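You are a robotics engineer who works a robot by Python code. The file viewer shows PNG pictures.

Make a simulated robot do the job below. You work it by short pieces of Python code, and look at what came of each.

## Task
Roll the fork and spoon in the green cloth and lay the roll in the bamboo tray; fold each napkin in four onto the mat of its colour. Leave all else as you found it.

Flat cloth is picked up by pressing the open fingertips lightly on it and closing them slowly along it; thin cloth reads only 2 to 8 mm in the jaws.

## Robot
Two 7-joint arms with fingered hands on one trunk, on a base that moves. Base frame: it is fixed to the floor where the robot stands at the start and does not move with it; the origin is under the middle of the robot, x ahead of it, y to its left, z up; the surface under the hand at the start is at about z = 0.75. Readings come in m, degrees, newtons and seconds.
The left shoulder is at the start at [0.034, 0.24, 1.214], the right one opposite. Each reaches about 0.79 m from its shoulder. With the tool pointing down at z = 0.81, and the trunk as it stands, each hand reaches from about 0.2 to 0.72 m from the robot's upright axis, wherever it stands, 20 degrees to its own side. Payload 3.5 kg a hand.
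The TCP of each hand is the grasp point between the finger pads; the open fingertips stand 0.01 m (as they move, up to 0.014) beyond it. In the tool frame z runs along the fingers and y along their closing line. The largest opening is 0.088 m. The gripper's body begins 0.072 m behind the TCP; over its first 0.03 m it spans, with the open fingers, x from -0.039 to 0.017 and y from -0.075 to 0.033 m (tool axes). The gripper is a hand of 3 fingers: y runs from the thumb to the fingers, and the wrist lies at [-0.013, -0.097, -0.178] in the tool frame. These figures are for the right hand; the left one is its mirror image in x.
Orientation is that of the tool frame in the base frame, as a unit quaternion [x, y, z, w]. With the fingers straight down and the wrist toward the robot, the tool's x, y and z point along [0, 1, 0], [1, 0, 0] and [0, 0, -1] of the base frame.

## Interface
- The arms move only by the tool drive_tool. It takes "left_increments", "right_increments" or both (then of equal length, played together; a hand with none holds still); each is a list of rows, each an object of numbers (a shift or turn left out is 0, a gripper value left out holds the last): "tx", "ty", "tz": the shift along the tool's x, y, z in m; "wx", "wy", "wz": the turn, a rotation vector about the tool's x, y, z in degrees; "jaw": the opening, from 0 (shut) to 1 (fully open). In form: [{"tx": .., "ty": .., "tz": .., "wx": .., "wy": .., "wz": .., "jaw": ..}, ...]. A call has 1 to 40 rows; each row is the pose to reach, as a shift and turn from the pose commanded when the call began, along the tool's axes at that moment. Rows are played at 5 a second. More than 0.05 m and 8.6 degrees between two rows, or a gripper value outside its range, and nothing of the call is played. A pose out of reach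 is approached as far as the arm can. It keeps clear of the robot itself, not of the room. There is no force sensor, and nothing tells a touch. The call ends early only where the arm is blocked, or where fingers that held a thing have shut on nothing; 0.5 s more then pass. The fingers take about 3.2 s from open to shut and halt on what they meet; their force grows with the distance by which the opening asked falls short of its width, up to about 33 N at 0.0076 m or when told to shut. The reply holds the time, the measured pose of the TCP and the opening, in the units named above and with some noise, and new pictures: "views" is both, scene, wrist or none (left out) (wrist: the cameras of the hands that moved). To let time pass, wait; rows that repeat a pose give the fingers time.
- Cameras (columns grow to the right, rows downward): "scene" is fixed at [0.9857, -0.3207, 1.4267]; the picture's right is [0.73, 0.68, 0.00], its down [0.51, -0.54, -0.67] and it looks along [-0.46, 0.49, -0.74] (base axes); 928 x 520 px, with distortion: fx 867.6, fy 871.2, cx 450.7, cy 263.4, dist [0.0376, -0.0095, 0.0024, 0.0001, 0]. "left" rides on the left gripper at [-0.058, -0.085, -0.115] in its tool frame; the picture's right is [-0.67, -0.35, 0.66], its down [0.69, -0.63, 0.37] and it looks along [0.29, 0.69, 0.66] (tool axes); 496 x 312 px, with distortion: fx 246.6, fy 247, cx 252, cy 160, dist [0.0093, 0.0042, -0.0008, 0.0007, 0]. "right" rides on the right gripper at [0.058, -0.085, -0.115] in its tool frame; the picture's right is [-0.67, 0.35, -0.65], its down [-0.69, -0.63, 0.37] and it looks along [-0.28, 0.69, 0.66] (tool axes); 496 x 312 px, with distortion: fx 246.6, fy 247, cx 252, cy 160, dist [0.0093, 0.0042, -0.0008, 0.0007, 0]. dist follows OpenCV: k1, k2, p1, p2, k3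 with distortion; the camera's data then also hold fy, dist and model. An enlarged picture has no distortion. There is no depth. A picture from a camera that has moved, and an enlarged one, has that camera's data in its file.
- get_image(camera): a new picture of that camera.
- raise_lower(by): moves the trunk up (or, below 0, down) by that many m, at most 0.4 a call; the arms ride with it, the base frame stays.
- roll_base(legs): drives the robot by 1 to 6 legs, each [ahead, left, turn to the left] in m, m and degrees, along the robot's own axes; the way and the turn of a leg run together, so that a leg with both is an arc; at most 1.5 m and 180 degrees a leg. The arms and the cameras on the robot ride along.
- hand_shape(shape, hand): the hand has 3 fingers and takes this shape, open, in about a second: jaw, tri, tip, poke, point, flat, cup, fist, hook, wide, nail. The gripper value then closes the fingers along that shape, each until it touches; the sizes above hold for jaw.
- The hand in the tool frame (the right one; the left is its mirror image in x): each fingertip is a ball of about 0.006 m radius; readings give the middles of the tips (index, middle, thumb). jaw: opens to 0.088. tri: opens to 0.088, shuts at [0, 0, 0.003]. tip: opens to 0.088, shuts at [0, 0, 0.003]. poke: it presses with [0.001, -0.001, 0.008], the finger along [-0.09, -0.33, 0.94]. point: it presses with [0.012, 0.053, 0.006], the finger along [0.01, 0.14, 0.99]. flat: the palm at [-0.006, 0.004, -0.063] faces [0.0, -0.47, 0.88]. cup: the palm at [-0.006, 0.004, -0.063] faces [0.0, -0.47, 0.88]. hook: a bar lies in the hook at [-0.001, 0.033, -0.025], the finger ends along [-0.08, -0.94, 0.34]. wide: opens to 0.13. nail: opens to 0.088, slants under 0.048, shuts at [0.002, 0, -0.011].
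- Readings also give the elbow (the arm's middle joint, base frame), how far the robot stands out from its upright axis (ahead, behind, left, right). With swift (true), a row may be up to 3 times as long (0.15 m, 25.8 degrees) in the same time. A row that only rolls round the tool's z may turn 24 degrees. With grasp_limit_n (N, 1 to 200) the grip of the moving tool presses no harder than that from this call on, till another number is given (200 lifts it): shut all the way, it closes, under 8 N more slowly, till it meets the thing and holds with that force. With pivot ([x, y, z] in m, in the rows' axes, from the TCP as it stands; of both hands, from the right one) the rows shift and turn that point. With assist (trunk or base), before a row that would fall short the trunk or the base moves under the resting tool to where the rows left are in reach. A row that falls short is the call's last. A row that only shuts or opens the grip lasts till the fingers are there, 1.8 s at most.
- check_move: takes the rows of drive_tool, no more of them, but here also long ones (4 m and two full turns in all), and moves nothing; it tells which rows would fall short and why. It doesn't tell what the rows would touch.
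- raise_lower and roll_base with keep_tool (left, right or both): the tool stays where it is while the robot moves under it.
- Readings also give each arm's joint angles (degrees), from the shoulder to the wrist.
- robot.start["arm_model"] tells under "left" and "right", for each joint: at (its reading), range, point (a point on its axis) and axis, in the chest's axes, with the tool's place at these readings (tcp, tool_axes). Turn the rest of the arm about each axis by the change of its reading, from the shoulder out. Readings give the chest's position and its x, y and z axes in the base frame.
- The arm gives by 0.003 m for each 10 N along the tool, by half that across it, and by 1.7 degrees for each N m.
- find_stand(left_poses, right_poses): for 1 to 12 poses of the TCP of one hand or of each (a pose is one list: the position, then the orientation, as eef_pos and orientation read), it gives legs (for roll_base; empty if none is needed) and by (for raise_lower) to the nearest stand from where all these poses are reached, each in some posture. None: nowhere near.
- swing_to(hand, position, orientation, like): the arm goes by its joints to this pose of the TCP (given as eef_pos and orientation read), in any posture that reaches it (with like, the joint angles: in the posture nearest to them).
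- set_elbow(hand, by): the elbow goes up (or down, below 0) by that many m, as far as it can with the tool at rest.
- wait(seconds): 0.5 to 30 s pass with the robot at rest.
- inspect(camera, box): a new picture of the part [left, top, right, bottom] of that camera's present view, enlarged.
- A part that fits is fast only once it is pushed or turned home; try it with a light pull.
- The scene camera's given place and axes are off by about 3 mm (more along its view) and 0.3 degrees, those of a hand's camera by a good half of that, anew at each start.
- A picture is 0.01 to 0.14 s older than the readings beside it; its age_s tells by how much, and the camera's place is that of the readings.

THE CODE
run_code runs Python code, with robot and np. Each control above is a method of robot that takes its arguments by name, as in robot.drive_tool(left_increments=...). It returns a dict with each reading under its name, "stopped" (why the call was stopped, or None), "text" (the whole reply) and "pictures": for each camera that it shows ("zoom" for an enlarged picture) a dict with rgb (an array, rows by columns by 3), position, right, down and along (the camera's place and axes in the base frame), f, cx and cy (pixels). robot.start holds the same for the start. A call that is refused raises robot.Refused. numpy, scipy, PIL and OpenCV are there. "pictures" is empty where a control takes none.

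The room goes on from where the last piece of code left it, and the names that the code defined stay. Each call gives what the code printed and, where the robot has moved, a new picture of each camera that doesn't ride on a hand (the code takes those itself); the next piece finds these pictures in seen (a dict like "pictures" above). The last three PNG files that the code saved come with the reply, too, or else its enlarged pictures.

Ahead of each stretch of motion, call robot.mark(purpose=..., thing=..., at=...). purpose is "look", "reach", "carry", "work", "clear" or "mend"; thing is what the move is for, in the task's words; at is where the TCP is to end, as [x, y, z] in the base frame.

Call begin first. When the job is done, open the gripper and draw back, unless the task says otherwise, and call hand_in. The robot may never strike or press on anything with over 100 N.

Request:
begin()

```text
The code runs in /workdir/runs/start0.
time_s: 0.0
left_eef_pos: [0.3774, 0.1473, 0.8831]
left_orientation: [0.708, 0.706, 0.0, -0.001]
left_gripper_width: 0.0877
left_shape: jaw
left_fingertips: [[-0.0045, 0.0488, 0.0015], [0.0088, 0.0499, 0.0034], [0.0007, -0.05, 0.0015]]
left_joint angles: [7.5, 16.1, -25.4, 130.4, 35.3, -115.2, 69.3]
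left_elbow: [0.079, 0.31, 0.923]
right_eef_pos: [0.3722, -0.1594, 0.8805]
right_orientation: [0.707, 0.707, -0.001, 0.001]
right_gripper_width: 0.0876
right_shape: jaw
right_fingertips: [[0.0052, 0.049, 0.0028], [-0.0087, 0.0504, 0.0026], [0.0004, -0.05, 0.0013]]
right_joint angles: [-2.3, -8.2, -11.5, 131.1, 21.2, -108.0, 37.2]
right_elbow: [0.027, -0.192, 0.915]
trunk travel left (down, up): [-0.291, 0.164]
robot x, y, heading: [-0.0042, 0.0019, -0.1]
stands out: [0.44, 0.23, 0.38, 0.3]
chest position: [-0.0068, 0.0004, 1.2154]
chest axes: [[0.9973, 0.0, -0.0735], [0.0, 1.0, -0.0003], [0.0735, 0.0003, 0.9973]]
at 0 s; pictures: scene
```

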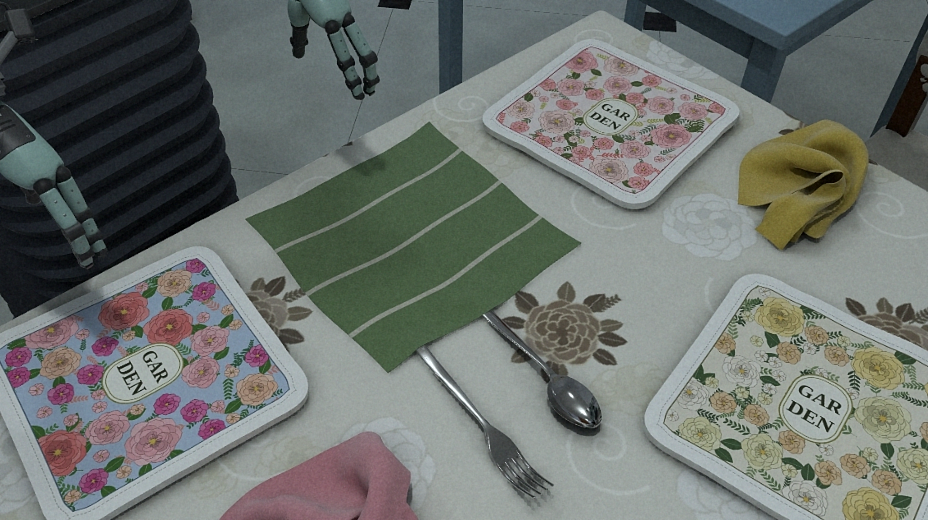

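```python
import numpy as np, cv2, json
from PIL import Image
print(robot.start.keys())
for k,v in robot.start.items():
    if k not in('pictures','text'): print(k,v)
print({k:v for k,v in robot.start['pictures']['scene'].items() if k!='rgb'})
P={}
for c in ['scene','left','right']:
    r=robot.get_image(camera=c)
    p=r['pictures'][c]; P[c]=p
    print(c,{k:v for k,v in p.items() if k!='rgb'})
    im=Image.fromarray(p['rgb'])
    im.resize((im.width*2,im.height*2),Image.LANCZOS).save(f'{c}0.png')
```

```text
dict_keys(['stopped', 'text', 'time_s', 'left_eef_pos', 'left_orientation', 'left_gripper_width', 'left_shape', 'left_fingertips', 'left_joint angles', 'left_elbow', 'right_eef_pos', 'right_orientation', 'right_gripper_width', 'right_shape', 'right_fingertips', 'right_joint angles', 'right_elbow', 'trunk travel left (down, up)', 'robot x, y, heading', 'stands out', 'chest position', 'chest axes', 'pictures', 'arm_model'])
stopped None
time_s 0.0
left_eef_pos [0.3774, 0.1473, 0.8831]
left_orientation [0.708, 0.706, 0.0, -0.001]
left_gripper_width 0.0877
left_shape jaw
left_fingertips [[-0.0045, 0.0488, 0.0015], [0.0088, 0.0499, 0.0034], [0.0007, -0.05, 0.0015]]
left_joint angles [7.5, 16.1, -25.4, 130.4, 35.3, -115.2, 69.3]
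left_elbow [0.079, 0.31, 0.923]
right_eef_pos [0.3722, -0.1594, 0.8805]
right_orientation [0.707, 0.707, -0.001, 0.001]
right_gripper_width 0.0876
right_shape jaw
right_fingertips [[0.0052, 0.049, 0.0028], [-0.0087, 0.0504, 0.0026], [0.0004, -0.05, 0.0013]]
right_joint angles [-2.3, -8.2, -11.5, 131.1, 21.2, -108.0, 37.2]
right_elbow [0.027, -0.192, 0.915]
trunk travel left (down, up) [-0.291, 0.164]
robot x, y, heading [-0.0042, 0.0019, -0.1]
stands out [0.44, 0.23, 0.38, 0.3]
chest position [-0.0068, 0.0004, 1.2154]
chest axes [[0.9973, 0.0, -0.0735], [0.0, 1.0, -0.0003], [0.0735, 0.0003, 0.9973]]
arm_model {'left': {'at': [7.55, 16.08, -25.35, 130.36, 35.29, -115.17, 69.3], 'range': [[-66.0, 170.0], [-23.0, 147.0], [-147.0, 147.0], [2.0, 144.0], [-164.0, 164.0], [-164.0, 164.0], [-172.0, 172.0]], 'point': [[0.0386, 0.1727, 0.0012], [0.0412, 0.24, 0.0014], [0.0531, 0.2648, -0.0847], [0.1069, 0.3098, -0.2856], [0.1811, 0.2601, -0.2505], [0.2969, 0.1594, -0.1313], [0.3331, 0.1594, -0.1726]], 'axis': [[0.0003, -0.9553, -0.2958], [0.9912, -0.0388, 0.1265], [-0.1324, -0.2747, 0.9524], [-0.4265, -0.8516, -0.3049], [-0.5961, 0.5181, -0.6134], [-0.9399, -0.3028, -0.1578], [-0.6586, 0.0004, 0.7525]], 'slides': [False, False, False, False, False, False, False], 'tcp': [0.4065, 0.1468, -0.3015], 'tool_axes': [[0.0032, 1.0, 0.0023], [0.9973, -0.0033, 0.0732], [0.0732, 0.0021, -0.9973]]}, 'right': {'at': [-2.28, -8.16, -11.5, 131.1, 21.19, -108.0, 37.2], 'range': [[-66.0, 170.0], [-23.0, 147.0], [-147.0, 147.0], [2.0, 144.0], [-164.0, 164.0], [-164.0, 164.0], [-172.0, 172.0]], 'point': [[0.0386, -0.1734, 0.0011], [0.0378, -0.2408, 0.0011], [0.0346, -0.2279, -0.0883], [0.0557, -0.1925, -0.297], [0.1434, -0.1816, -0.2598], [0.2918, -0.1726, -0.1345], [0.328, -0.1726, -0.1759]], 'axis':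 [[-0.0003, -0.9554, 0.2952], [-0.9993, 0.0117, 0.0368], [-0.0348, 0.1425, -0.9892], [0.1827, -0.9722, -0.1464], [0.7633, 0.0464, 0.6443], [0.7232, -0.6899, -0.0309], [0.6591, -0.0004, -0.7521]], 'slides': [False, False, False, False, False, False, False], 'tcp': [0.4015, -0.16, -0.3047], 'tool_axes': [[0.0003, 1.0, -0.0003], [0.9973, -0.0002, 0.0738], [0.0738, -0.0003, -0.9973]]}}
{'position': array([ 0.9857, -0.3207,  1.4267]), 'right': array([0.7295, 0.684 , 0.    ]), 'down': array([ 0.5086, -0.5425, -0.6686]), 'along': array([-0.4573,  0.4878, -0.7436]), 'f': 867.6, 'cx': 450.7, 'cy': 263.4, 'fy': 871.2, 'dist': array([ 0.0376, -0.0095,  0.0024,  0.0001,  0.    ]), 'model': 'radial', 'age_s': 0.085}
scene {'position': array([ 0.9857, -0.3207,  1.4267]), 'right': array([0.7295, 0.684 , 0.    ]), 'down': array([ 0.5086, -0.5425, -0.6686]), 'along': array([-0.4573,  0.4878, -0.7436]), 'f': 867.6, 'cx': 450.7, 'cy': 263.4, 'fy': 871.2, 'dist': array([ 0.0376, -0.0095,  0.0024,  0.0001,  0.    ]), 'model': 'radial', 'age_s': 0.085}
left {'position': array([0.2926, 0.09  , 0.9983]), 'right': array([-0.3509, -0.6687, -0.6556]), 'down': array([-0.6283,  0.6872, -0.3646]), 'along': array([ 0.6943,  0.2839, -0.6613]), 'f': 246.6, 'cx': 252.0, 'cy': 160.0, 'fy': 247.0, 'dist': array([ 0.0093,  0.0042, -0.0008,  0.0007,  0.    ]), 'model': 'radial', 'age_s': 0.034}
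right {'position': array([ 0.287 , -0.1013,  0.9954]), 'right': array([ 0.3493, -0.6685,  0.6566]), 'down': array([-0.6293, -0.6866, -0.3642]), 'along': array([ 0.6942, -0.286 , -0.6605]), 'f': 246.6, 'cx': 252.0, 'cy': 160.0, 'fy': 247.0, 'dist': array([ 0.0093,  0.0042, -0.0008,  0.0007,  0.    ]), 'model': 'radial', 'age_s': 0.028}
at 0 s; pictures: scene0.png, left0.png, right0.png
```

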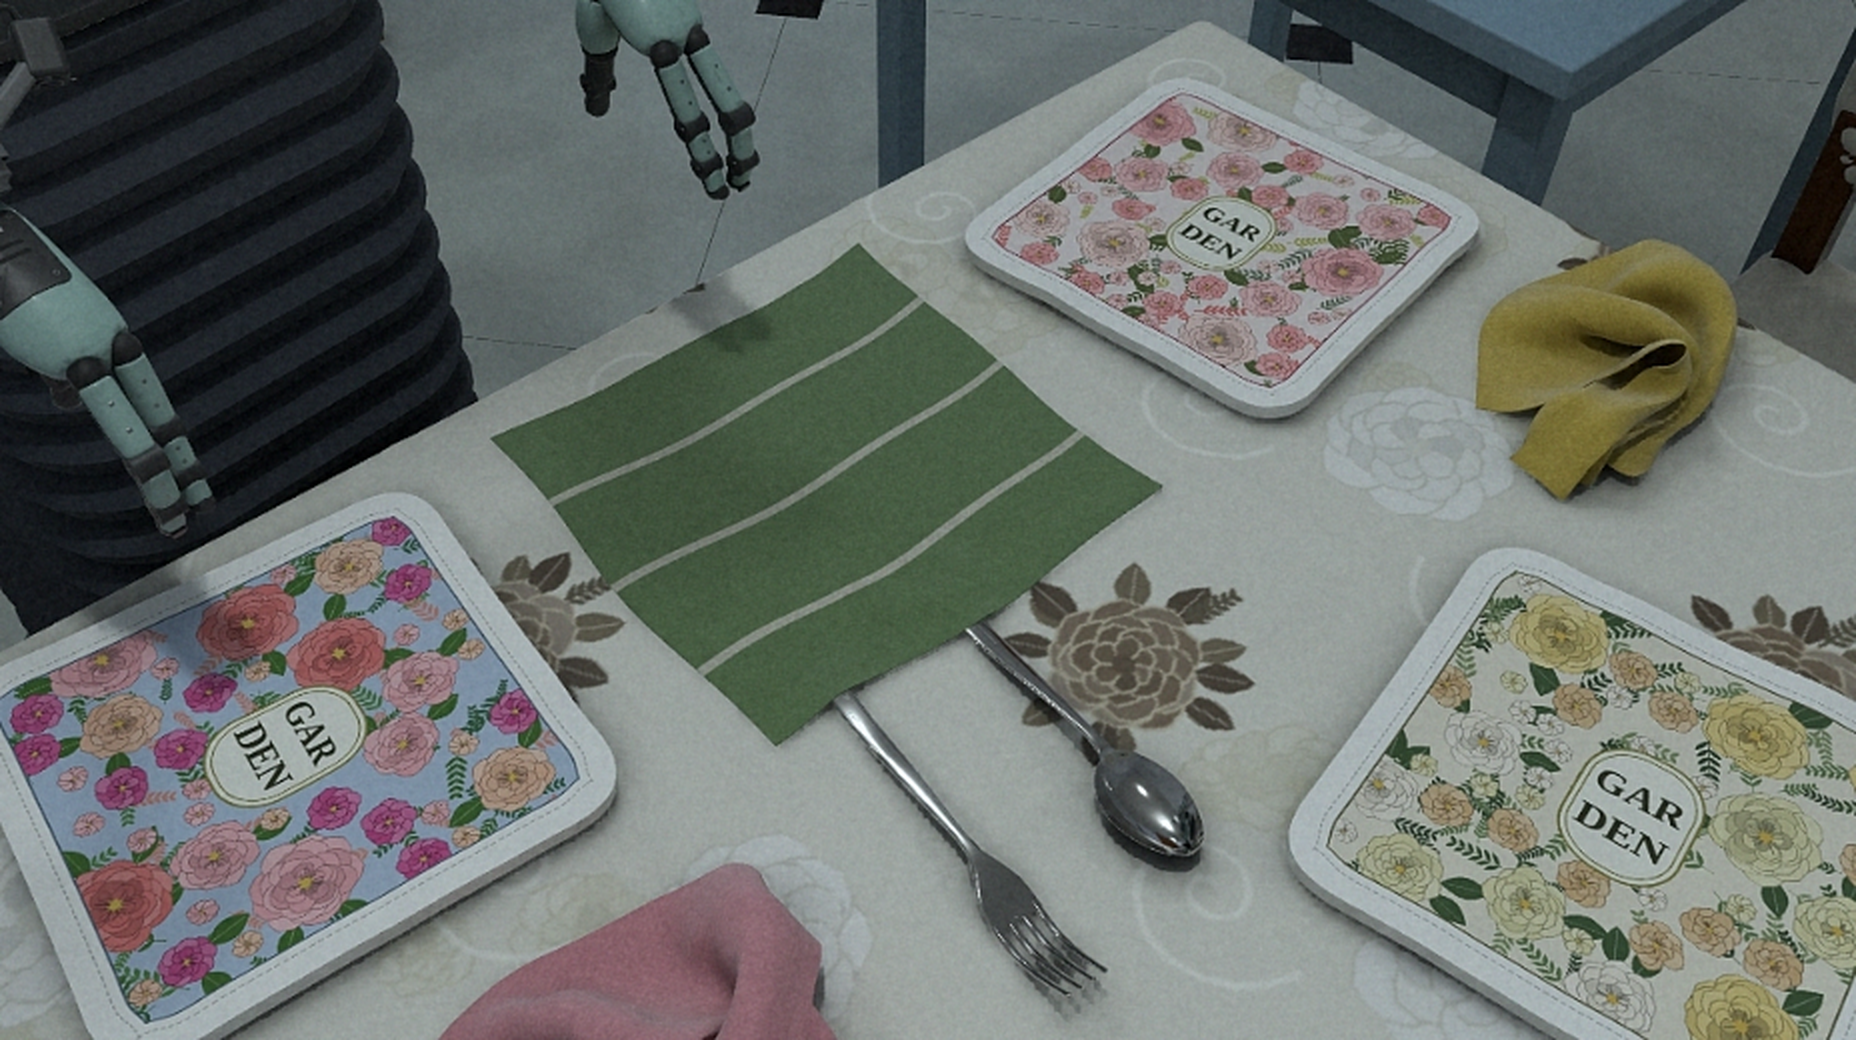

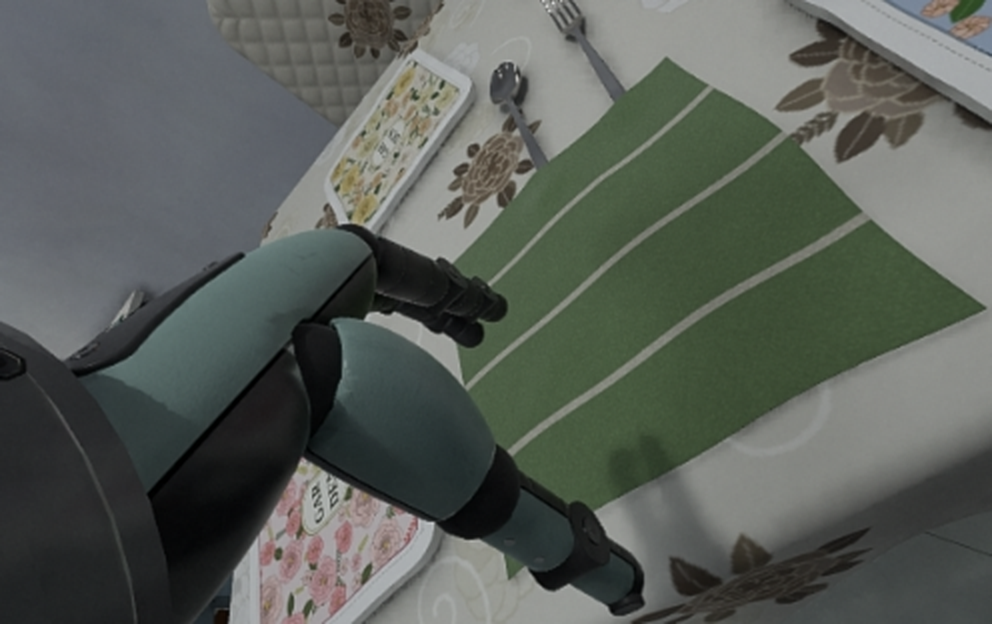

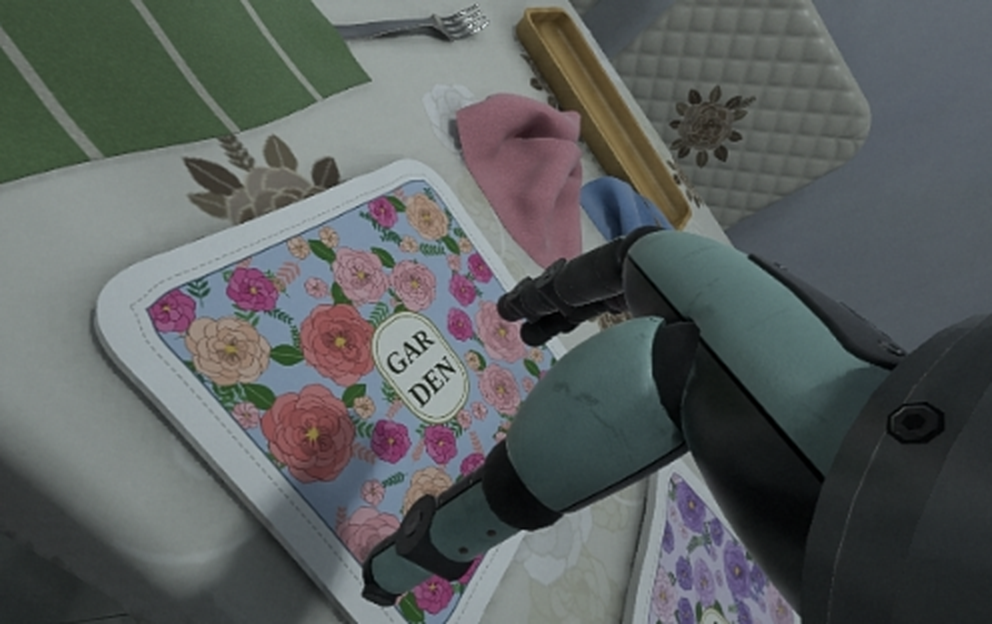

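```python
from scipy.spatial.transform import Rotation as Rot
def camK(p):
    return np.array([[p['f'],0,p['cx']],[0,p.get('fy',p['f']),p['cy']],[0,0,1.]]), np.array(p.get('dist',np.zeros(5)),float)
def camR(p):
    R=np.array([p['right'],p['down'],p['along']],float)
    u,s,vt=np.linalg.svd(R); return u@vt
def proj(p,X):
    X=np.asarray(X,float); sh=X.shape[:-1]; X=X.reshape(-1,3)
    Xc=(X-np.array(p['position']))@camR(p).T
    K,d=camK(p)
    z=np.where(Xc[:,2]>1e-3,Xc[:,2],np.nan)
    x=Xc[:,0]/z; y=Xc[:,1]/z; r2=x*x+y*y
    k=1+d[0]*r2+d[1]*r2**2+d[4]*r2**3
    xd=x*k+2*d[2]*x*y+d[3]*(r2+2*x*x); yd=y*k+d[2]*(r2+2*y*y)+2*d[3]*x*y
    uv=np.stack([K[0,0]*xd+K[0,2],K[1,1]*yd+K[1,2]],-1)
    uv[r2>3]=np.nan
    return uv.reshape(sh+(2,))
def ray(p,uv):
    K,d=camK(p)
    n=cv2.undistortPoints(np.array(uv,float).reshape(-1,1,2),K,d).reshape(-1,2)
    v=np.c_[n,np.ones(len(n))]@camR(p)
    return v/np.linalg.norm(v,axis=1,keepdims=True)
def bp(p,uv,z=0.75):
    v=ray(p,uv); o=np.array(p['position'])
    X=o+v*((z-o[2])/v[:,2])[:,None]
    return X[0] if np.ndim(uv)==1 else X
def tri(obs):
    A=np.zeros((3,3)); b=np.zeros(3)
    for p,uv in obs:
        v=ray(p,uv)[0]; M=np.eye(3)-np.outer(v,v); A+=M; b+=M@np.array(p['position'])
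    X=np.linalg.solve(A,b)
    return X,[float(np.linalg.norm(proj(p,X)-np.array(uv))) for p,uv in obs]
def ortho(p,xr=(0.25,1.0),yr=(-0.75,0.65),z=0.75,s=1000,grid=0.05,gain=1.3):
    # up = +x, left = +y
    H=int(round((xr[1]-xr[0])*s)); W=int(round((yr[1]-yr[0])*s))
    xs=xr[1]-(np.arange(H)+.5)/s; ys=yr[1]-(np.arange(W)+.5)/s
    X=np.stack(list(np.meshgrid(xs,ys,indexing='ij'))+[np.full((H,W),z)],-1)
    uv=np.nan_to_num(proj(p,X),nan=-10).astype(np.float32)
    im=cv2.remap(p['rgb'],uv[...,0],uv[...,1],cv2.INTER_CUBIC)
    im=np.clip(im.astype(float)*gain,0,255).astype(np.uint8)
    if grid:
        ov=im.copy()
        for x in np.arange(np.ceil(xr[0]/grid)*grid,xr[1],grid):
            r=int((xr[1]-x)*s); cv2.line(ov,(0,r),(W,r),(0,255,255),1)
        for y in np.arange(np.ceil(yr[0]/grid)*grid,yr[1],grid):
            c=int((yr[1]-y)*s); cv2.line(ov,(c,0),(c,H),(0,255,255),1)
        im=cv2.addWeighted(im,0.75,ov,0.25,0)
        for x in np.arange(np.ceil(xr[0]/grid)*grid,xr[1],grid):
            r=int((xr[1]-x)*s); cv2.putText(im,f'{x:.2f}',(2,r-2),0,0.42,(255,40,40),1,cv2.LINE_AA)
        for y in np.arange(np.ceil(yr[0]/grid)*grid,yr[1],grid):
            c=int((yr[1]-y)*s); cv2.putText(im,f'{y:.2f}',(c-16,12),0,0.42,(255,40,40),1,cv2.LINE_AA)
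    return im
def save(im,n): Image.fromarray(im).save(n)
P0=dict(P)
for c in P: save(ortho(P[c],s=1200),f'o_{c}.png')
# table height by triangulation of cloth corners
print(tri([(P['scene'],(246,219)),(P['left'],(493,154.5))]))
print(tri([(P['scene'],(388.5,372.5)),(P['left'],(334,28.5)),(P['right'],(185.5,40))]))
```

```text
(array([0.36303379, 0.01721791, 0.75162757]), [0.8997265755203729, 1.7675917423288976])
(array([ 0.62133911, -0.01801017,  0.75121673]), [0.3412503741996591, 0.37330834957155945, 0.14809655002751876])
at 0 s; pictures: o_scene.png, o_left.png, o_right.png
```

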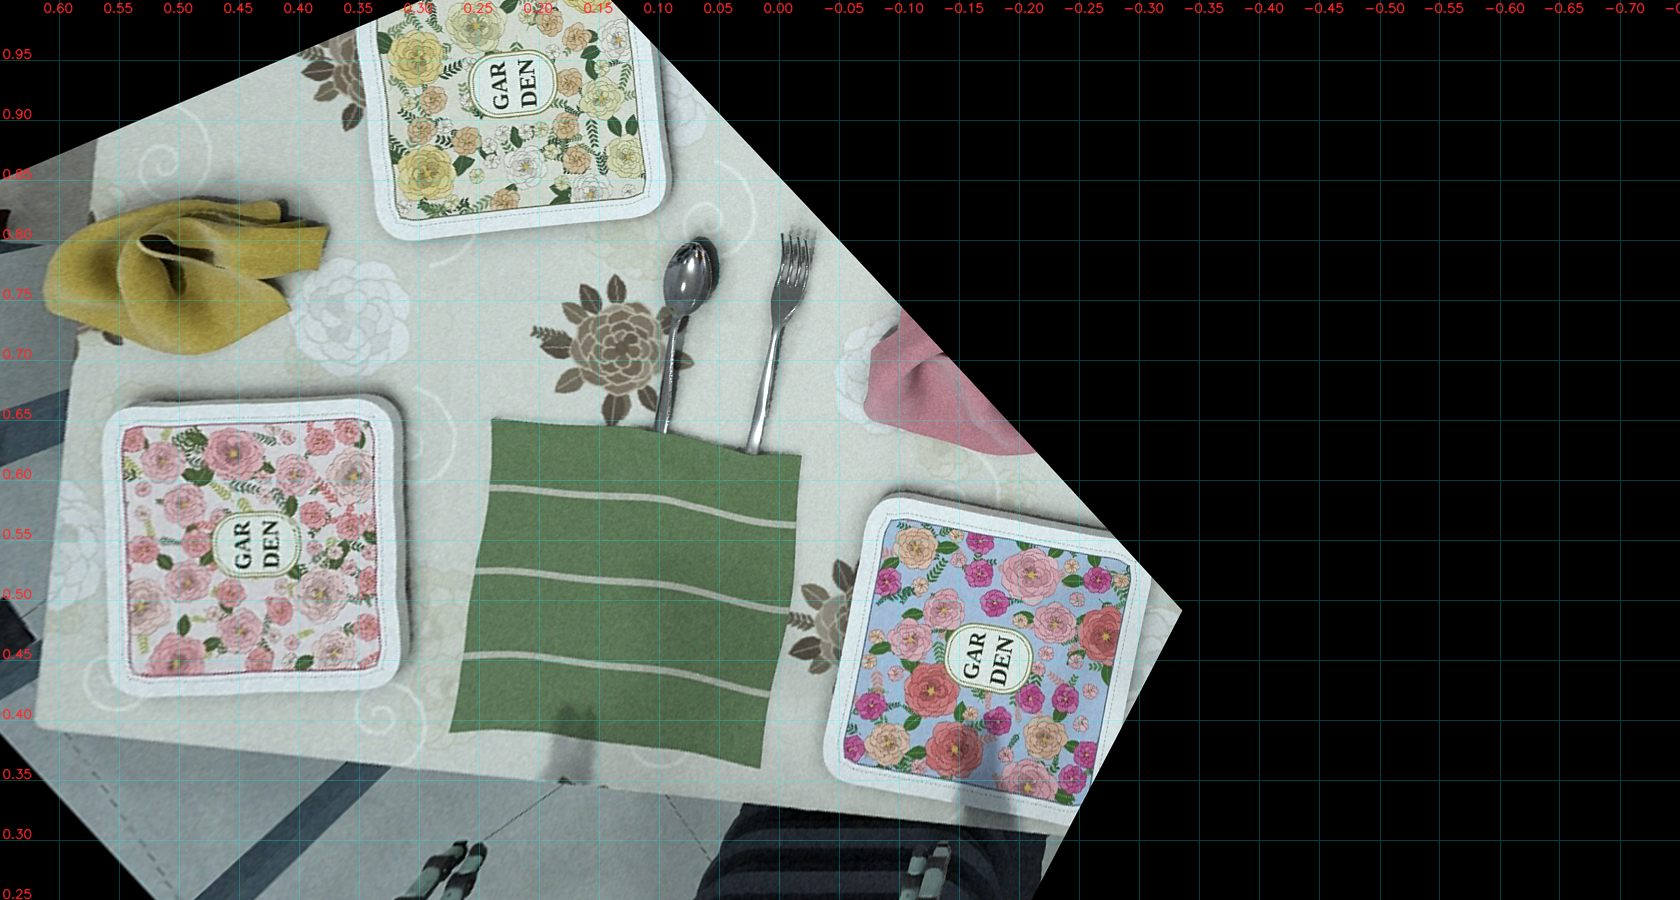

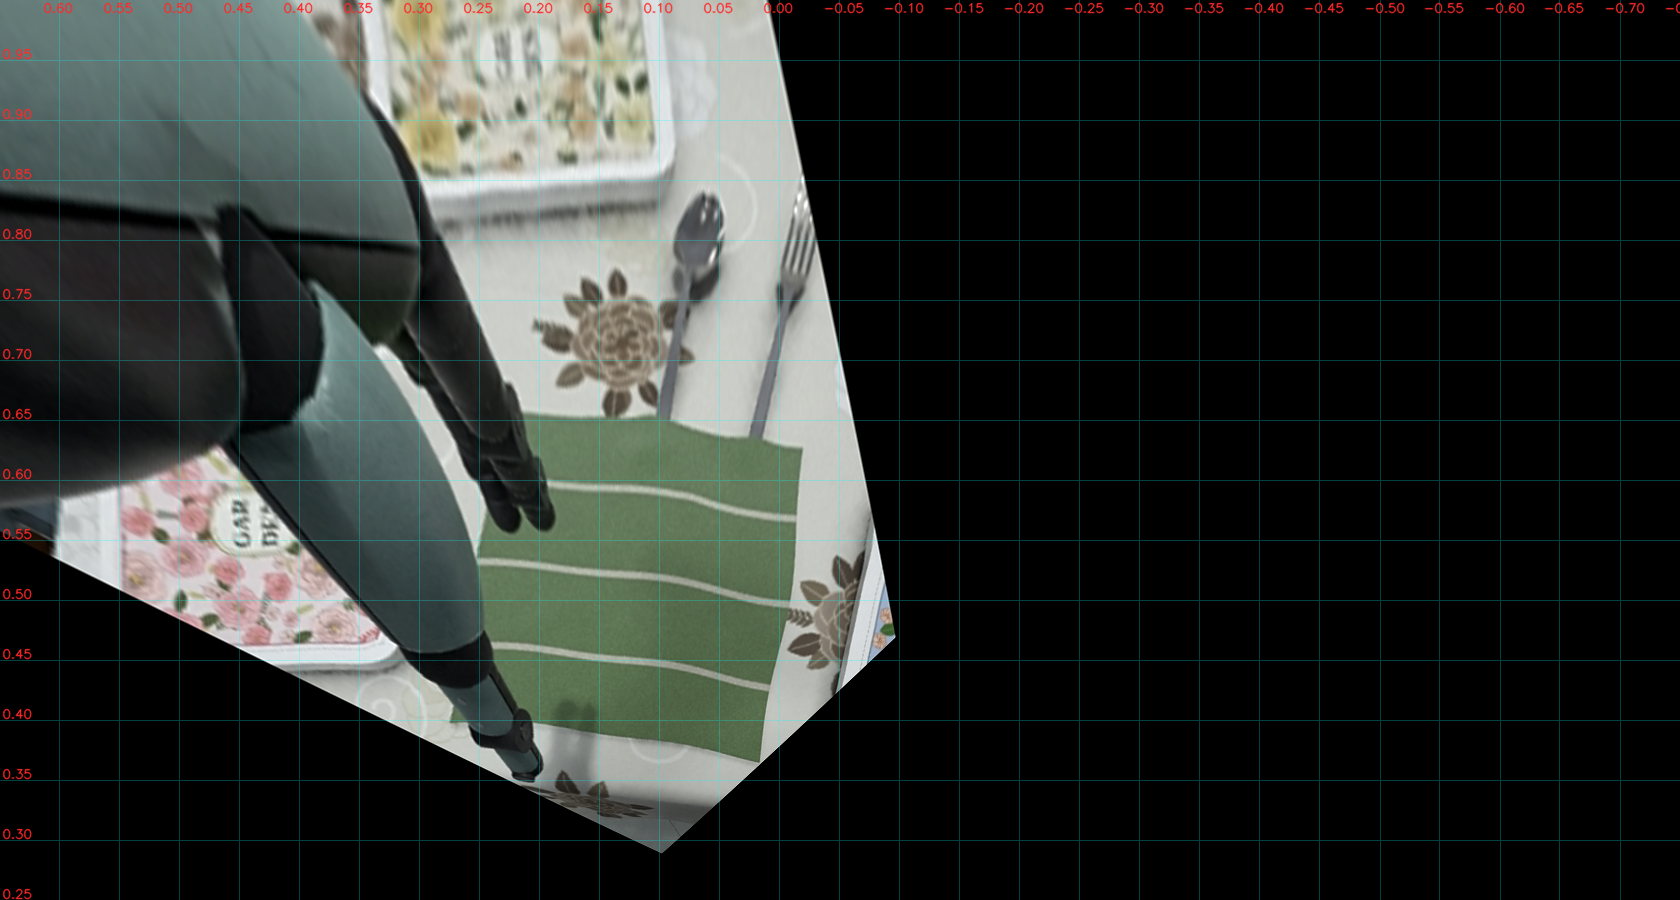

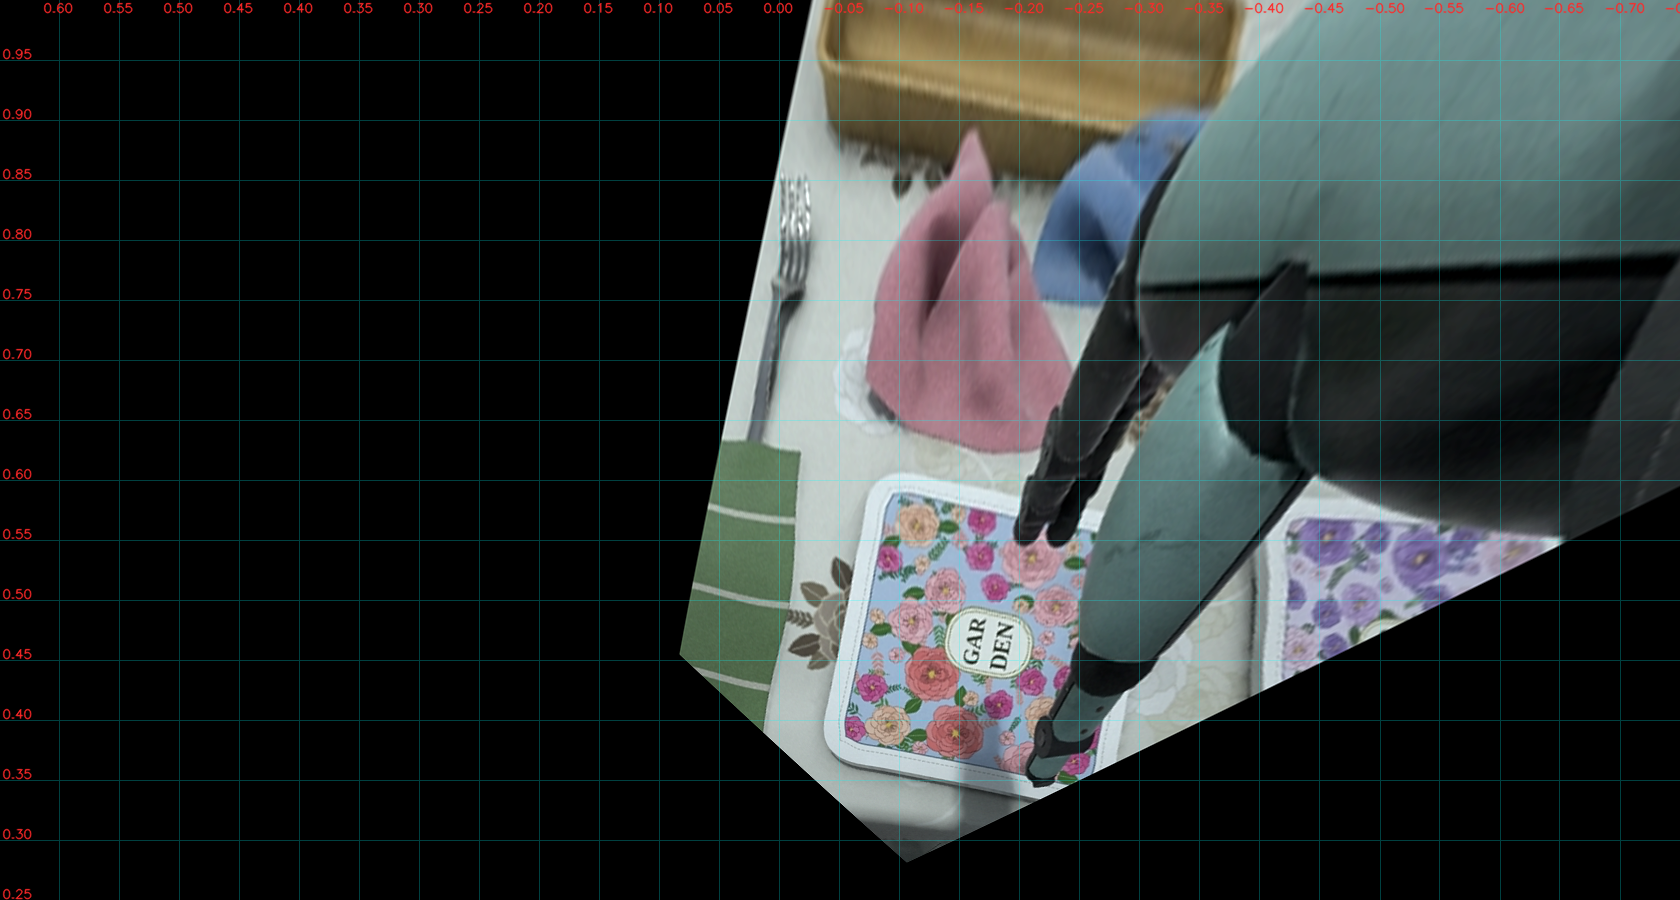

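```python
def zoom(cam,box,name=None,gain=1.4):
    r=robot.inspect(camera=cam,box=list(map(int,box))); p=r['pictures']['zoom']
    if name: save(np.clip(p['rgb']*float(gain),0,255).astype(np.uint8),name)
    return p
z1=zoom('scene',[380,280,640,520],'z1.png'); print({k:v for k,v in z1.items() if k!='rgb'},z1['rgb'].shape)
z2=zoom('scene',[720,105,890,265],'z2.png')
z3=zoom('right',[200,0,380,150],'z3.png')
Q0=[0.7071,0.7071,0,0]
for pos in [[0.7,0,0.76],[0.8,0,0.76],[0.9,-0.18,0.78],[0.95,-0.18,0.78],[1.0,-0.18,0.78]]:
    r=robot.find_stand(right_poses=[pos+Q0]); print(pos,r['text'][:400])
```

```text
{'position': array([ 0.9857, -0.3207,  1.4267]), 'right': array([0.7295, 0.684 , 0.    ]), 'down': array([ 0.5086, -0.5425, -0.6686]), 'along': array([-0.4573,  0.4878, -0.7436]), 'f': 1892.2, 'cx': 334.9, 'cy': -35.9, 'age_s': 0.085} (518, 928, 3)
[0.7, 0, 0.76] legs: [[0.075, 0.075, 0.0]]
by: -0.2
[0.8, 0, 0.76] legs: [[0.075, 0.075, 0.0], [0.0, 0.0, 15.0]]
by: -0.2
[0.9, -0.18, 0.78] legs: [[0.075, -0.075, 0.0], [0.0, 0.0, 60.0]]
by: -0.2
[0.95, -0.18, 0.78] legs: [[0.075, -0.075, 0.0], [0.0, 0.0, 60.0]]
by: -0.2
[1.0, -0.18, 0.78] legs: None
by: None
at 0 s; pictures: scene, z1.png, z2.png, z3.png
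```

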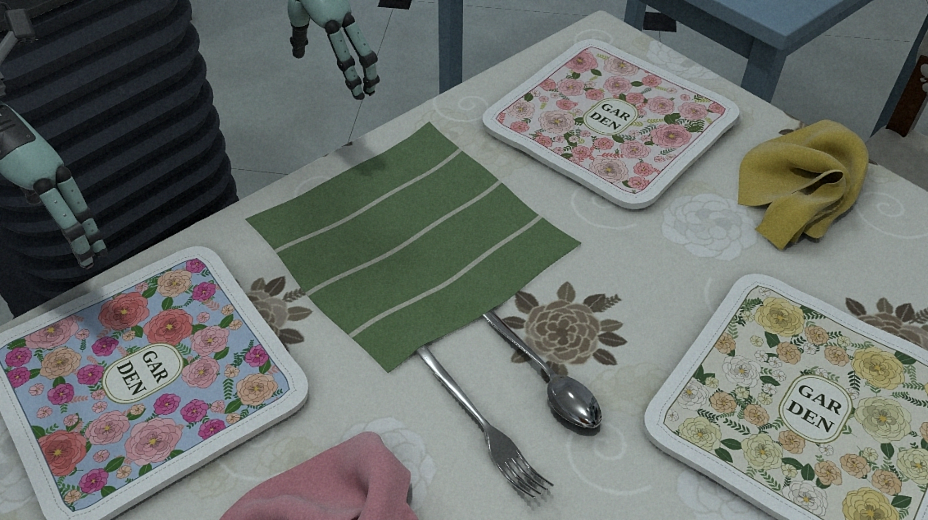

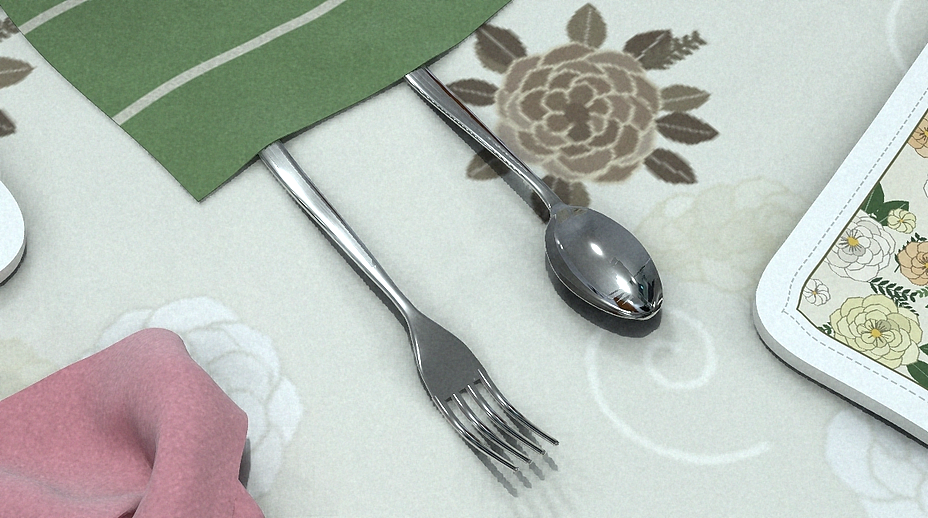

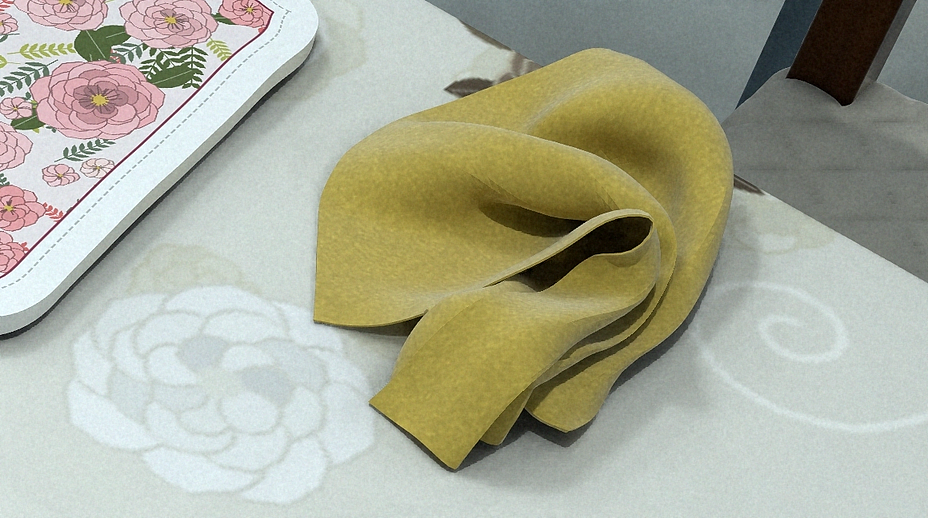

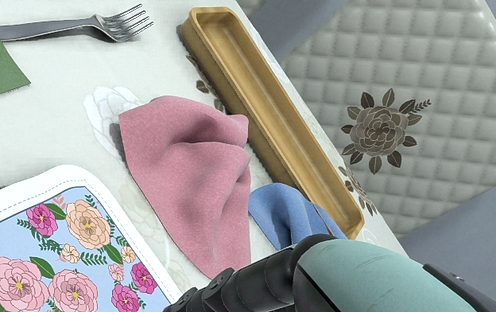

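```python
import time
from scipy.spatial.transform import Slerp
R0=Rot.from_matrix(np.array([[0,1,0],[1,0,0],[0,0,-1.]]))
def ori(yaw=0,tilt=0,roll=0):
    # yaw: heading of tool y (deg, CCW from +x); tilt>0: fingers point toward the heading (wrist lower); roll about heading
    return Rot.from_euler('z',yaw,degrees=True)*Rot.from_euler('x',roll,degrees=True)*Rot.from_euler('y',-tilt,degrees=True)*R0
def pose(p,*a,**k): return [float(v) for v in p]+[float(v) for v in ori(*a,**k).as_quat()]
print(ori(0,30).apply([0,0,1]))
for lab,L,Rr in [
 ('fork/spoon',[pose([0.70,0.088,0.76],-98)],[pose([0.70,0.005,0.76],82)]),
 ('fork',None,[pose([0.70,0.005,0.76],82)]),
 ('spoon',[pose([0.70,0.088,0.76],-98)],None),
 ('tray R t30',None,[pose([0.92,-0.18,0.79],0,30)]),
 ('tray R t45',None,[pose([0.92,-0.18,0.79],0,45)]),
 ('tray both t30',[pose([0.925,-0.12,0.79],-6,30)],[pose([0.915,-0.24,0.79],-6,30)]),
 ('tray both t45',[pose([0.925,-0.12,0.79],-6,45)],[pose([0.915,-0.24,0.79],-6,45)]),
 ('ymat t30',[pose([0.93,0.22,0.78],0,30)],None),
 ('ymat t45',[pose([0.98,0.22,0.78],0,45)],None),
 ('ymat t0',[pose([0.86,0.22,0.78],0,0)],None),
 ]:
    kw={}
    if L: kw['left_poses']=L
    if Rr: kw['right_poses']=Rr
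    r=robot.find_stand(**kw); print(lab,r['text'].replace('\n',' | '))
for uv in [(237,200),(215,100),(190,20)]:
    v=ray(P['scene'],uv)[0]; o=P['scene']['position']; t=-(o[:2]@v[:2])/(v[:2]@v[:2]); print(o+t*v, np.linalg.norm((o+t*v)[:2]))
```

```text
[ 0.5        0.        -0.8660254]
fork/spoon legs: [[0.075, 0.0, 0.0]] | by: -0.2
fork legs: [[0.075, 0.0, 0.0], [0.0, 0.0, 15.0]] | by: -0.2
spoon legs: [[0.075, 0.0, 0.0], [0.0, 0.0, -30.0]] | by: -0.2
tray R t30 legs: [[0.075, 0.0, 0.0], [0.0, 0.0, 30.0]] | by: -0.2
tray R t45 legs: [[0.075, 0.0, 0.0], [0.0, 0.0, 30.0]] | by: -0.2
tray both t30 legs: None | by: None
tray both t45 legs: None | by: None
ymat t30 legs: [[0.075, 0.075, 0.0], [0.0, 0.0, -30.0]] | by: -0.2
ymat t45 legs: [[0.075, 0.15, 0.0], [0.0, 0.0, -60.0]] | by: -0.2
ymat t0 legs: [[0.075, 0.075, 0.0], [0.0, 0.0, -30.0]] | by: -0.2
[0.08500286 0.159453   0.49753102] 0.18069517522007872
[0.08779401 0.16298092 0.6864754 ] 0.18512311863136083
[0.08417163 0.15839008 0.81175108] 0.179366331331629
at 0 s; pictures: scene
```

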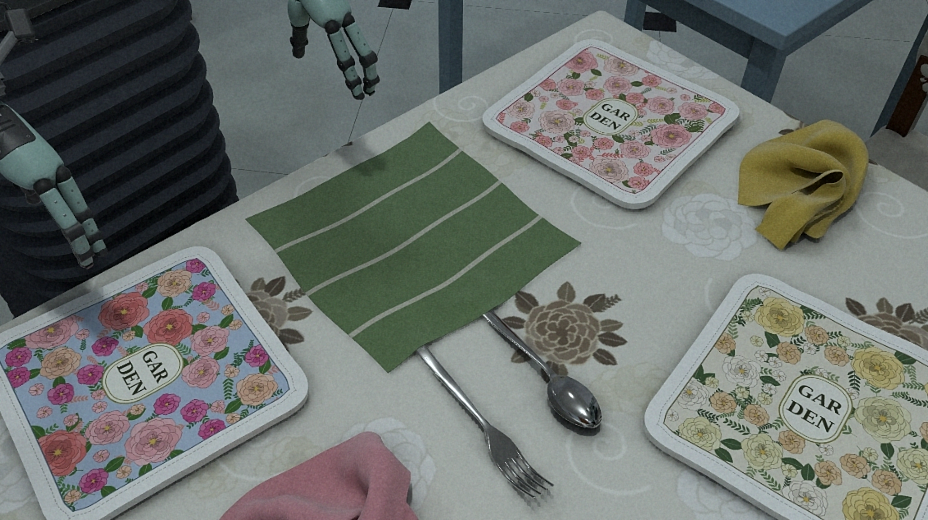

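```python
S={}   # last readings
CMD={} # commanded poses
JAW={'left':1.0,'right':1.0}
TIPLOG=[]
def upd(r,sync=()):
    for k,v in r.items():
        if k not in('pictures','text'): S[k]=v
    for h in sync:
        CMD[h]=(np.array(r[h+'_eef_pos'],float),Rot.from_quat(r[h+'_orientation']))
    for h in('left','right'):
        if h+'_fingertips' in r: TIPLOG.append((h,r.get(h+'_shape'),r.get(h+'_gripper_width'),r[h+'_fingertips']))
    for c,p in r.get('pictures',{}).items(): P[c]=p
    return r
def ypr(R):
    M=(R*R0.inv()); a=M.as_euler('ZXY',degrees=True); return np.round([a[0],-a[2],a[1]],1)
def st(r=None):
    if r is not None and r.get('stopped'): print('STOPPED:',r['stopped'])
    for h in('left','right'):
        p=np.array(S[h+'_eef_pos']); R=Rot.from_quat(S[h+'_orientation'])
        print(h,p,'ytr',ypr(R),'w',S[h+'_gripper_width'],'err mm',np.round((p-CMD[h][0])*1000,1),'elb',S[h+'_elbow'],'q',S[h+'_joint angles'])
    print('t',S['time_s'],'base',S['robot x, y, heading'],'chest',S['chest position'],'trunk',S['trunk travel left (down, up)'])
upd(robot.start,('left','right'))
robot.mark(purpose='reach',thing='fork and spoon',at=[0.70,0.045,0.76])
r=upd(robot.roll_base(legs=[[0.08,0.09,-6]]),('left','right')); st(r)
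r=upd(robot.raise_lower(by=-0.18,keep_tool='both'),('left','right')); st(r); print(r['text'])
```

```text
left [0.4754 0.1927 0.8833] ytr [-6.2 -0.2 -0. ] w 0.0877 err mm [0. 0. 0.] elb [0.195, 0.385, 0.923] q [7.5, 16.0, -25.4, 130.5, 35.3, -115.3, 69.3]
right [ 0.4389 -0.1117  0.8811] ytr [-5.9 -0.1 -0.1] w 0.0877 err mm [0. 0. 0.] elb [0.092, -0.108, 0.915] q [-2.2, -8.3, -11.5, 131.2, 21.2, -108.3, 37.2]
t 1.8 base [0.0826, 0.0842, -5.8] chest [0.0786, 0.0863, 1.2154] trunk [-0.291, 0.164]
left [0.475  0.192  0.8835] ytr [-6.2 -0.1  0.1] w 0.0877 err mm [0. 0. 0.] elb [0.197, 0.381, 0.916] q [7.9, 15.3, -24.8, 131.3, 36.2, -117.2, 69.6]
right [ 0.4384 -0.1122  0.8812] ytr [-5.9 -0.1 -0.1] w 0.0877 err mm [0. 0. 0.] elb [0.095, -0.106, 0.91] q [-1.7, -8.9, -11.2, 132.1, 21.6, -109.8, 37.3]
t 2.7 base [0.0825, 0.084, -5.8] chest [0.0794, 0.0857, 1.21] trunk [-0.284, 0.171]
time_s: 2.7
left_eef_pos: [0.475, 0.192, 0.8835]
left_orientation: [0.744, 0.668, 0.0, -0.001]
left_gripper_width: 0.0877
left_shape: jaw
left_fingertips: [[-0.0045, 0.0488, 0.0015], [0.0088, 0.0499, 0.0034], [0.0007, -0.05, 0.0015]]
left_joint angles: [7.9, 15.3, -24.8, 131.3, 36.2, -117.2, 69.6]
left_elbow: [0.197, 0.381, 0.916]
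right_eef_pos: [0.4384, -0.1122, 0.8812]
right_orientation: [0.743, 0.67, -0.001, 0.0]
right_gripper_width: 0.0877
right_shape: jaw
right_fingertips: [[0.0052, 0.049, 0.0028], [-0.0087, 0.0504, 0.0026], [0.0004, -0.05, 0.0013]]
right_joint angles: [-1.7, -8.9, -11.2, 132.1, 21.6, -109.8, 37.3]
right_elbow: [0.095, -0.106, 0.91]
right hand out of reach, approached as far as the arm can: row 1
trunk travel left (down, up): [-0.284, 0.171]
robot x, y, heading: [0.0825, 0.084, -5.8]
stands out: [0.44, 0.26, 0.37, 0.3]
chest position: [0.0794, 0.0857, 1.21]
chest axes: [[0.9917, -0.1026, -0.078], [0.1029, 0.9947, -0.0002], [0.0776, -0.0078, 0.997]]
at 3 s; pictures: scene
```

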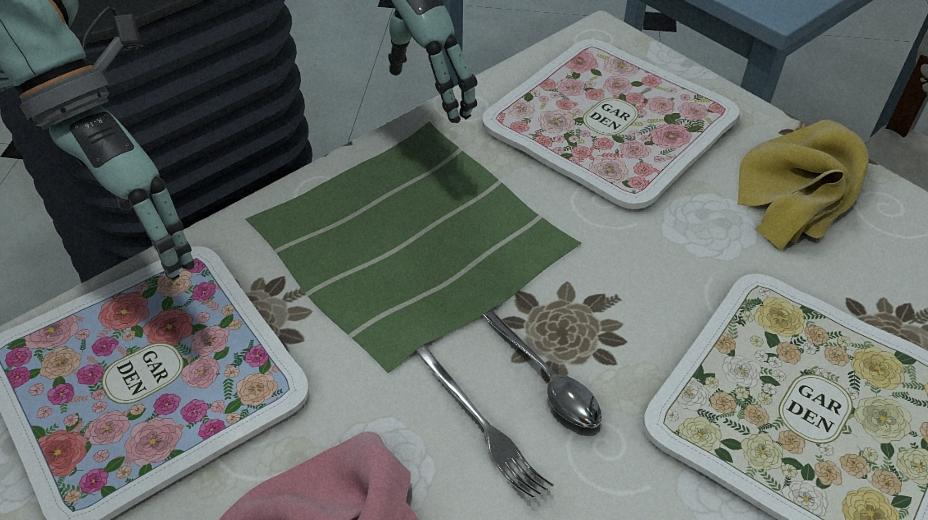

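```python
AM=robot.start['arm_model']
def fk(h,q,chest=None):
    m=AM[h]; dq=np.radians(np.array(q)-np.array(m['at']))
    R=np.eye(3); t=np.zeros(3); pts=[]; axs=[]
    for i in range(7):
        a=np.array(m['axis'][i]); a=a/np.linalg.norm(a); p=np.array(m['point'][i])
        pts.append(R@p+t); axs.append(R@a)
        Ri=Rot.from_rotvec(a*dq[i]).as_matrix()
        t=t+R@(p-Ri@p); R=R@Ri
    tcp=R@np.array(m['tcp'])+t; Rt=R@np.array(m['tool_axes']).T
    if chest is None: chest=(np.array(S['chest position']),np.array(S['chest axes']).T)
    c,C=chest
    return C@tcp+c, C@Rt, np.array(pts)@C.T+c, np.array(axs)@C.T
def ik(h,p,R,q0,chest=None,it=80,margin=6):
    q=np.array(q0,float); lim=np.array(AM[h]['range']); lo=lim[:,0]+margin; hi=lim[:,1]-margin
    Rm=R.as_matrix()
    for k in range(it):
        t,Rt,pts,axs=fk(h,q,chest)
        e=np.r_[np.array(p)-t,0.2*Rot.from_matrix(Rm@Rt.T).as_rotvec()]
        if np.linalg.norm(e)<3e-4: break
        J=np.r_[np.cross(axs,t-pts).T,0.2*axs.T]
        for _ in range(3):
            dq=J.T@np.linalg.solve(J@J.T+2e-4*np.eye(6),e)
            bad=((q<=lo+1e-6)&(dq<0))|((q>=hi-1e-6)&(dq>0))
            if not bad.any(): break
            J[:,bad]=0
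        dq=np.degrees(dq); dq*=min(1,15/max(1e-9,np.abs(dq).max()))
        q=np.clip(q+dq,lo,hi)
    return q,np.linalg.norm(e)
for h in('left','right'): print(fk(h,S[h+'_joint angles'])[0],S[h+'_eef_pos'],np.round(fk(h,S[h+'_joint angles'])[2],3))

def mkrow(h,p,R,jaw=None,base=None):
    p0,Rb=base or CMD[h]
    t=Rb.inv().apply(np.array(p)-p0); w=(Rb.inv()*R).as_rotvec(degrees=True)
    d=dict(tx=float(t[0]),ty=float(t[1]),tz=float(t[2]),wx=float(w[0]),wy=float(w[1]),wz=float(w[2]))
    if jaw is not None: d['jaw']=float(np.clip(jaw,0,1))
    return d
def chk(left=None,right=None):
    kw={}
    if left: kw['left_increments']=[mkrow('left',w[0],w[1]) for w in left]
    if right: kw['right_increments']=[mkrow('right',w[0],w[1]) for w in right]
    r=robot.check_move(**kw); print(r['text']); return r
chk(right=[([0.69,0.008,0.82],ori(82)),([0.69,0.008,0.755],ori(82))])
chk(left=[([0.70,0.088,0.82],ori(-98)),([0.70,0.088,0.755],ori(-98))])
chk(right=[([0.40,0.05,0.82],ori(-6)),([0.39,0.05,0.755],ori(-6))])
chk(left=[([0.42,0.23,0.82],ori(-6)),([0.41,0.23,0.755],ori(-6))])
for c in('left','right','scene'): upd(robot.get_image(camera=c))
P1=dict(P)
save(cv2.resize(P['left']['rgb'],None,fx=2,fy=2,interpolation=cv2.INTER_CUBIC),'l.png')
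save(cv2.resize(P['right']['rgb'],None,fx=2,fy=2,interpolation=cv2.INTER_CUBIC),'r.png')
```

```text
[0.47392625 0.19190141 0.884958  ] [0.475, 0.192, 0.8835] [[0.136 0.254 1.208]
 [0.145 0.32  1.208]
 [0.153 0.343 1.121]
 [0.197 0.381 0.916]
 [0.267 0.325 0.948]
 [0.379 0.215 1.063]
 [0.412 0.211 1.019]]
[ 0.43753051 -0.11254934  0.8825582 ] [0.4384, -0.1122, 0.8812] [[ 0.1   -0.091  1.208]
 [ 0.092 -0.158  1.208]
 [ 0.085 -0.143  1.119]
 [ 0.095 -0.106  0.91 ]
 [ 0.185 -0.105  0.943]
 [ 0.34  -0.115  1.06 ]
 [ 0.373 -0.118  1.016]]
right hand would fall short: row 1, 2 (row 1: the arm is stretched; short by 0.021 m and 6.0 degrees; the last pose is in reach with the trunk moved by -0.15 m; with assist the robot looks for a place from which the rows are in reach)
right fingertips at the last pose, as now bent (base frame): [[0.692, 0.057, 0.754], [0.706, 0.056, 0.753], [0.683, -0.041, 0.755]]
left hand would fall short: row 1, 2 (row 1: the arm is stretched; short by 0.019 m and 7.0 degrees; the last pose is in reach with the trunk moved by -0.15 m; with assist the robot looks for a place from which the rows are in reach)
left fingertips at the last pose, as now bent (base frame): [[0.688, 0.041, 0.754], [0.702, 0.038, 0.753], [0.707, 0.138, 0.755]]
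every row is in reach
right fingertips at the last pose, as now bent (base frame): [[0.439, 0.05, 0.754], [0.438, 0.036, 0.753], [0.34, 0.055, 0.755]]
every row is in reach
left fingertips at the last pose, as now bent (base frame): [[0.458, 0.22, 0.754], [0.46, 0.234, 0.753], [0.36, 0.235, 0.755]]
at 3 s; pictures: scene, l.png, r.png
```

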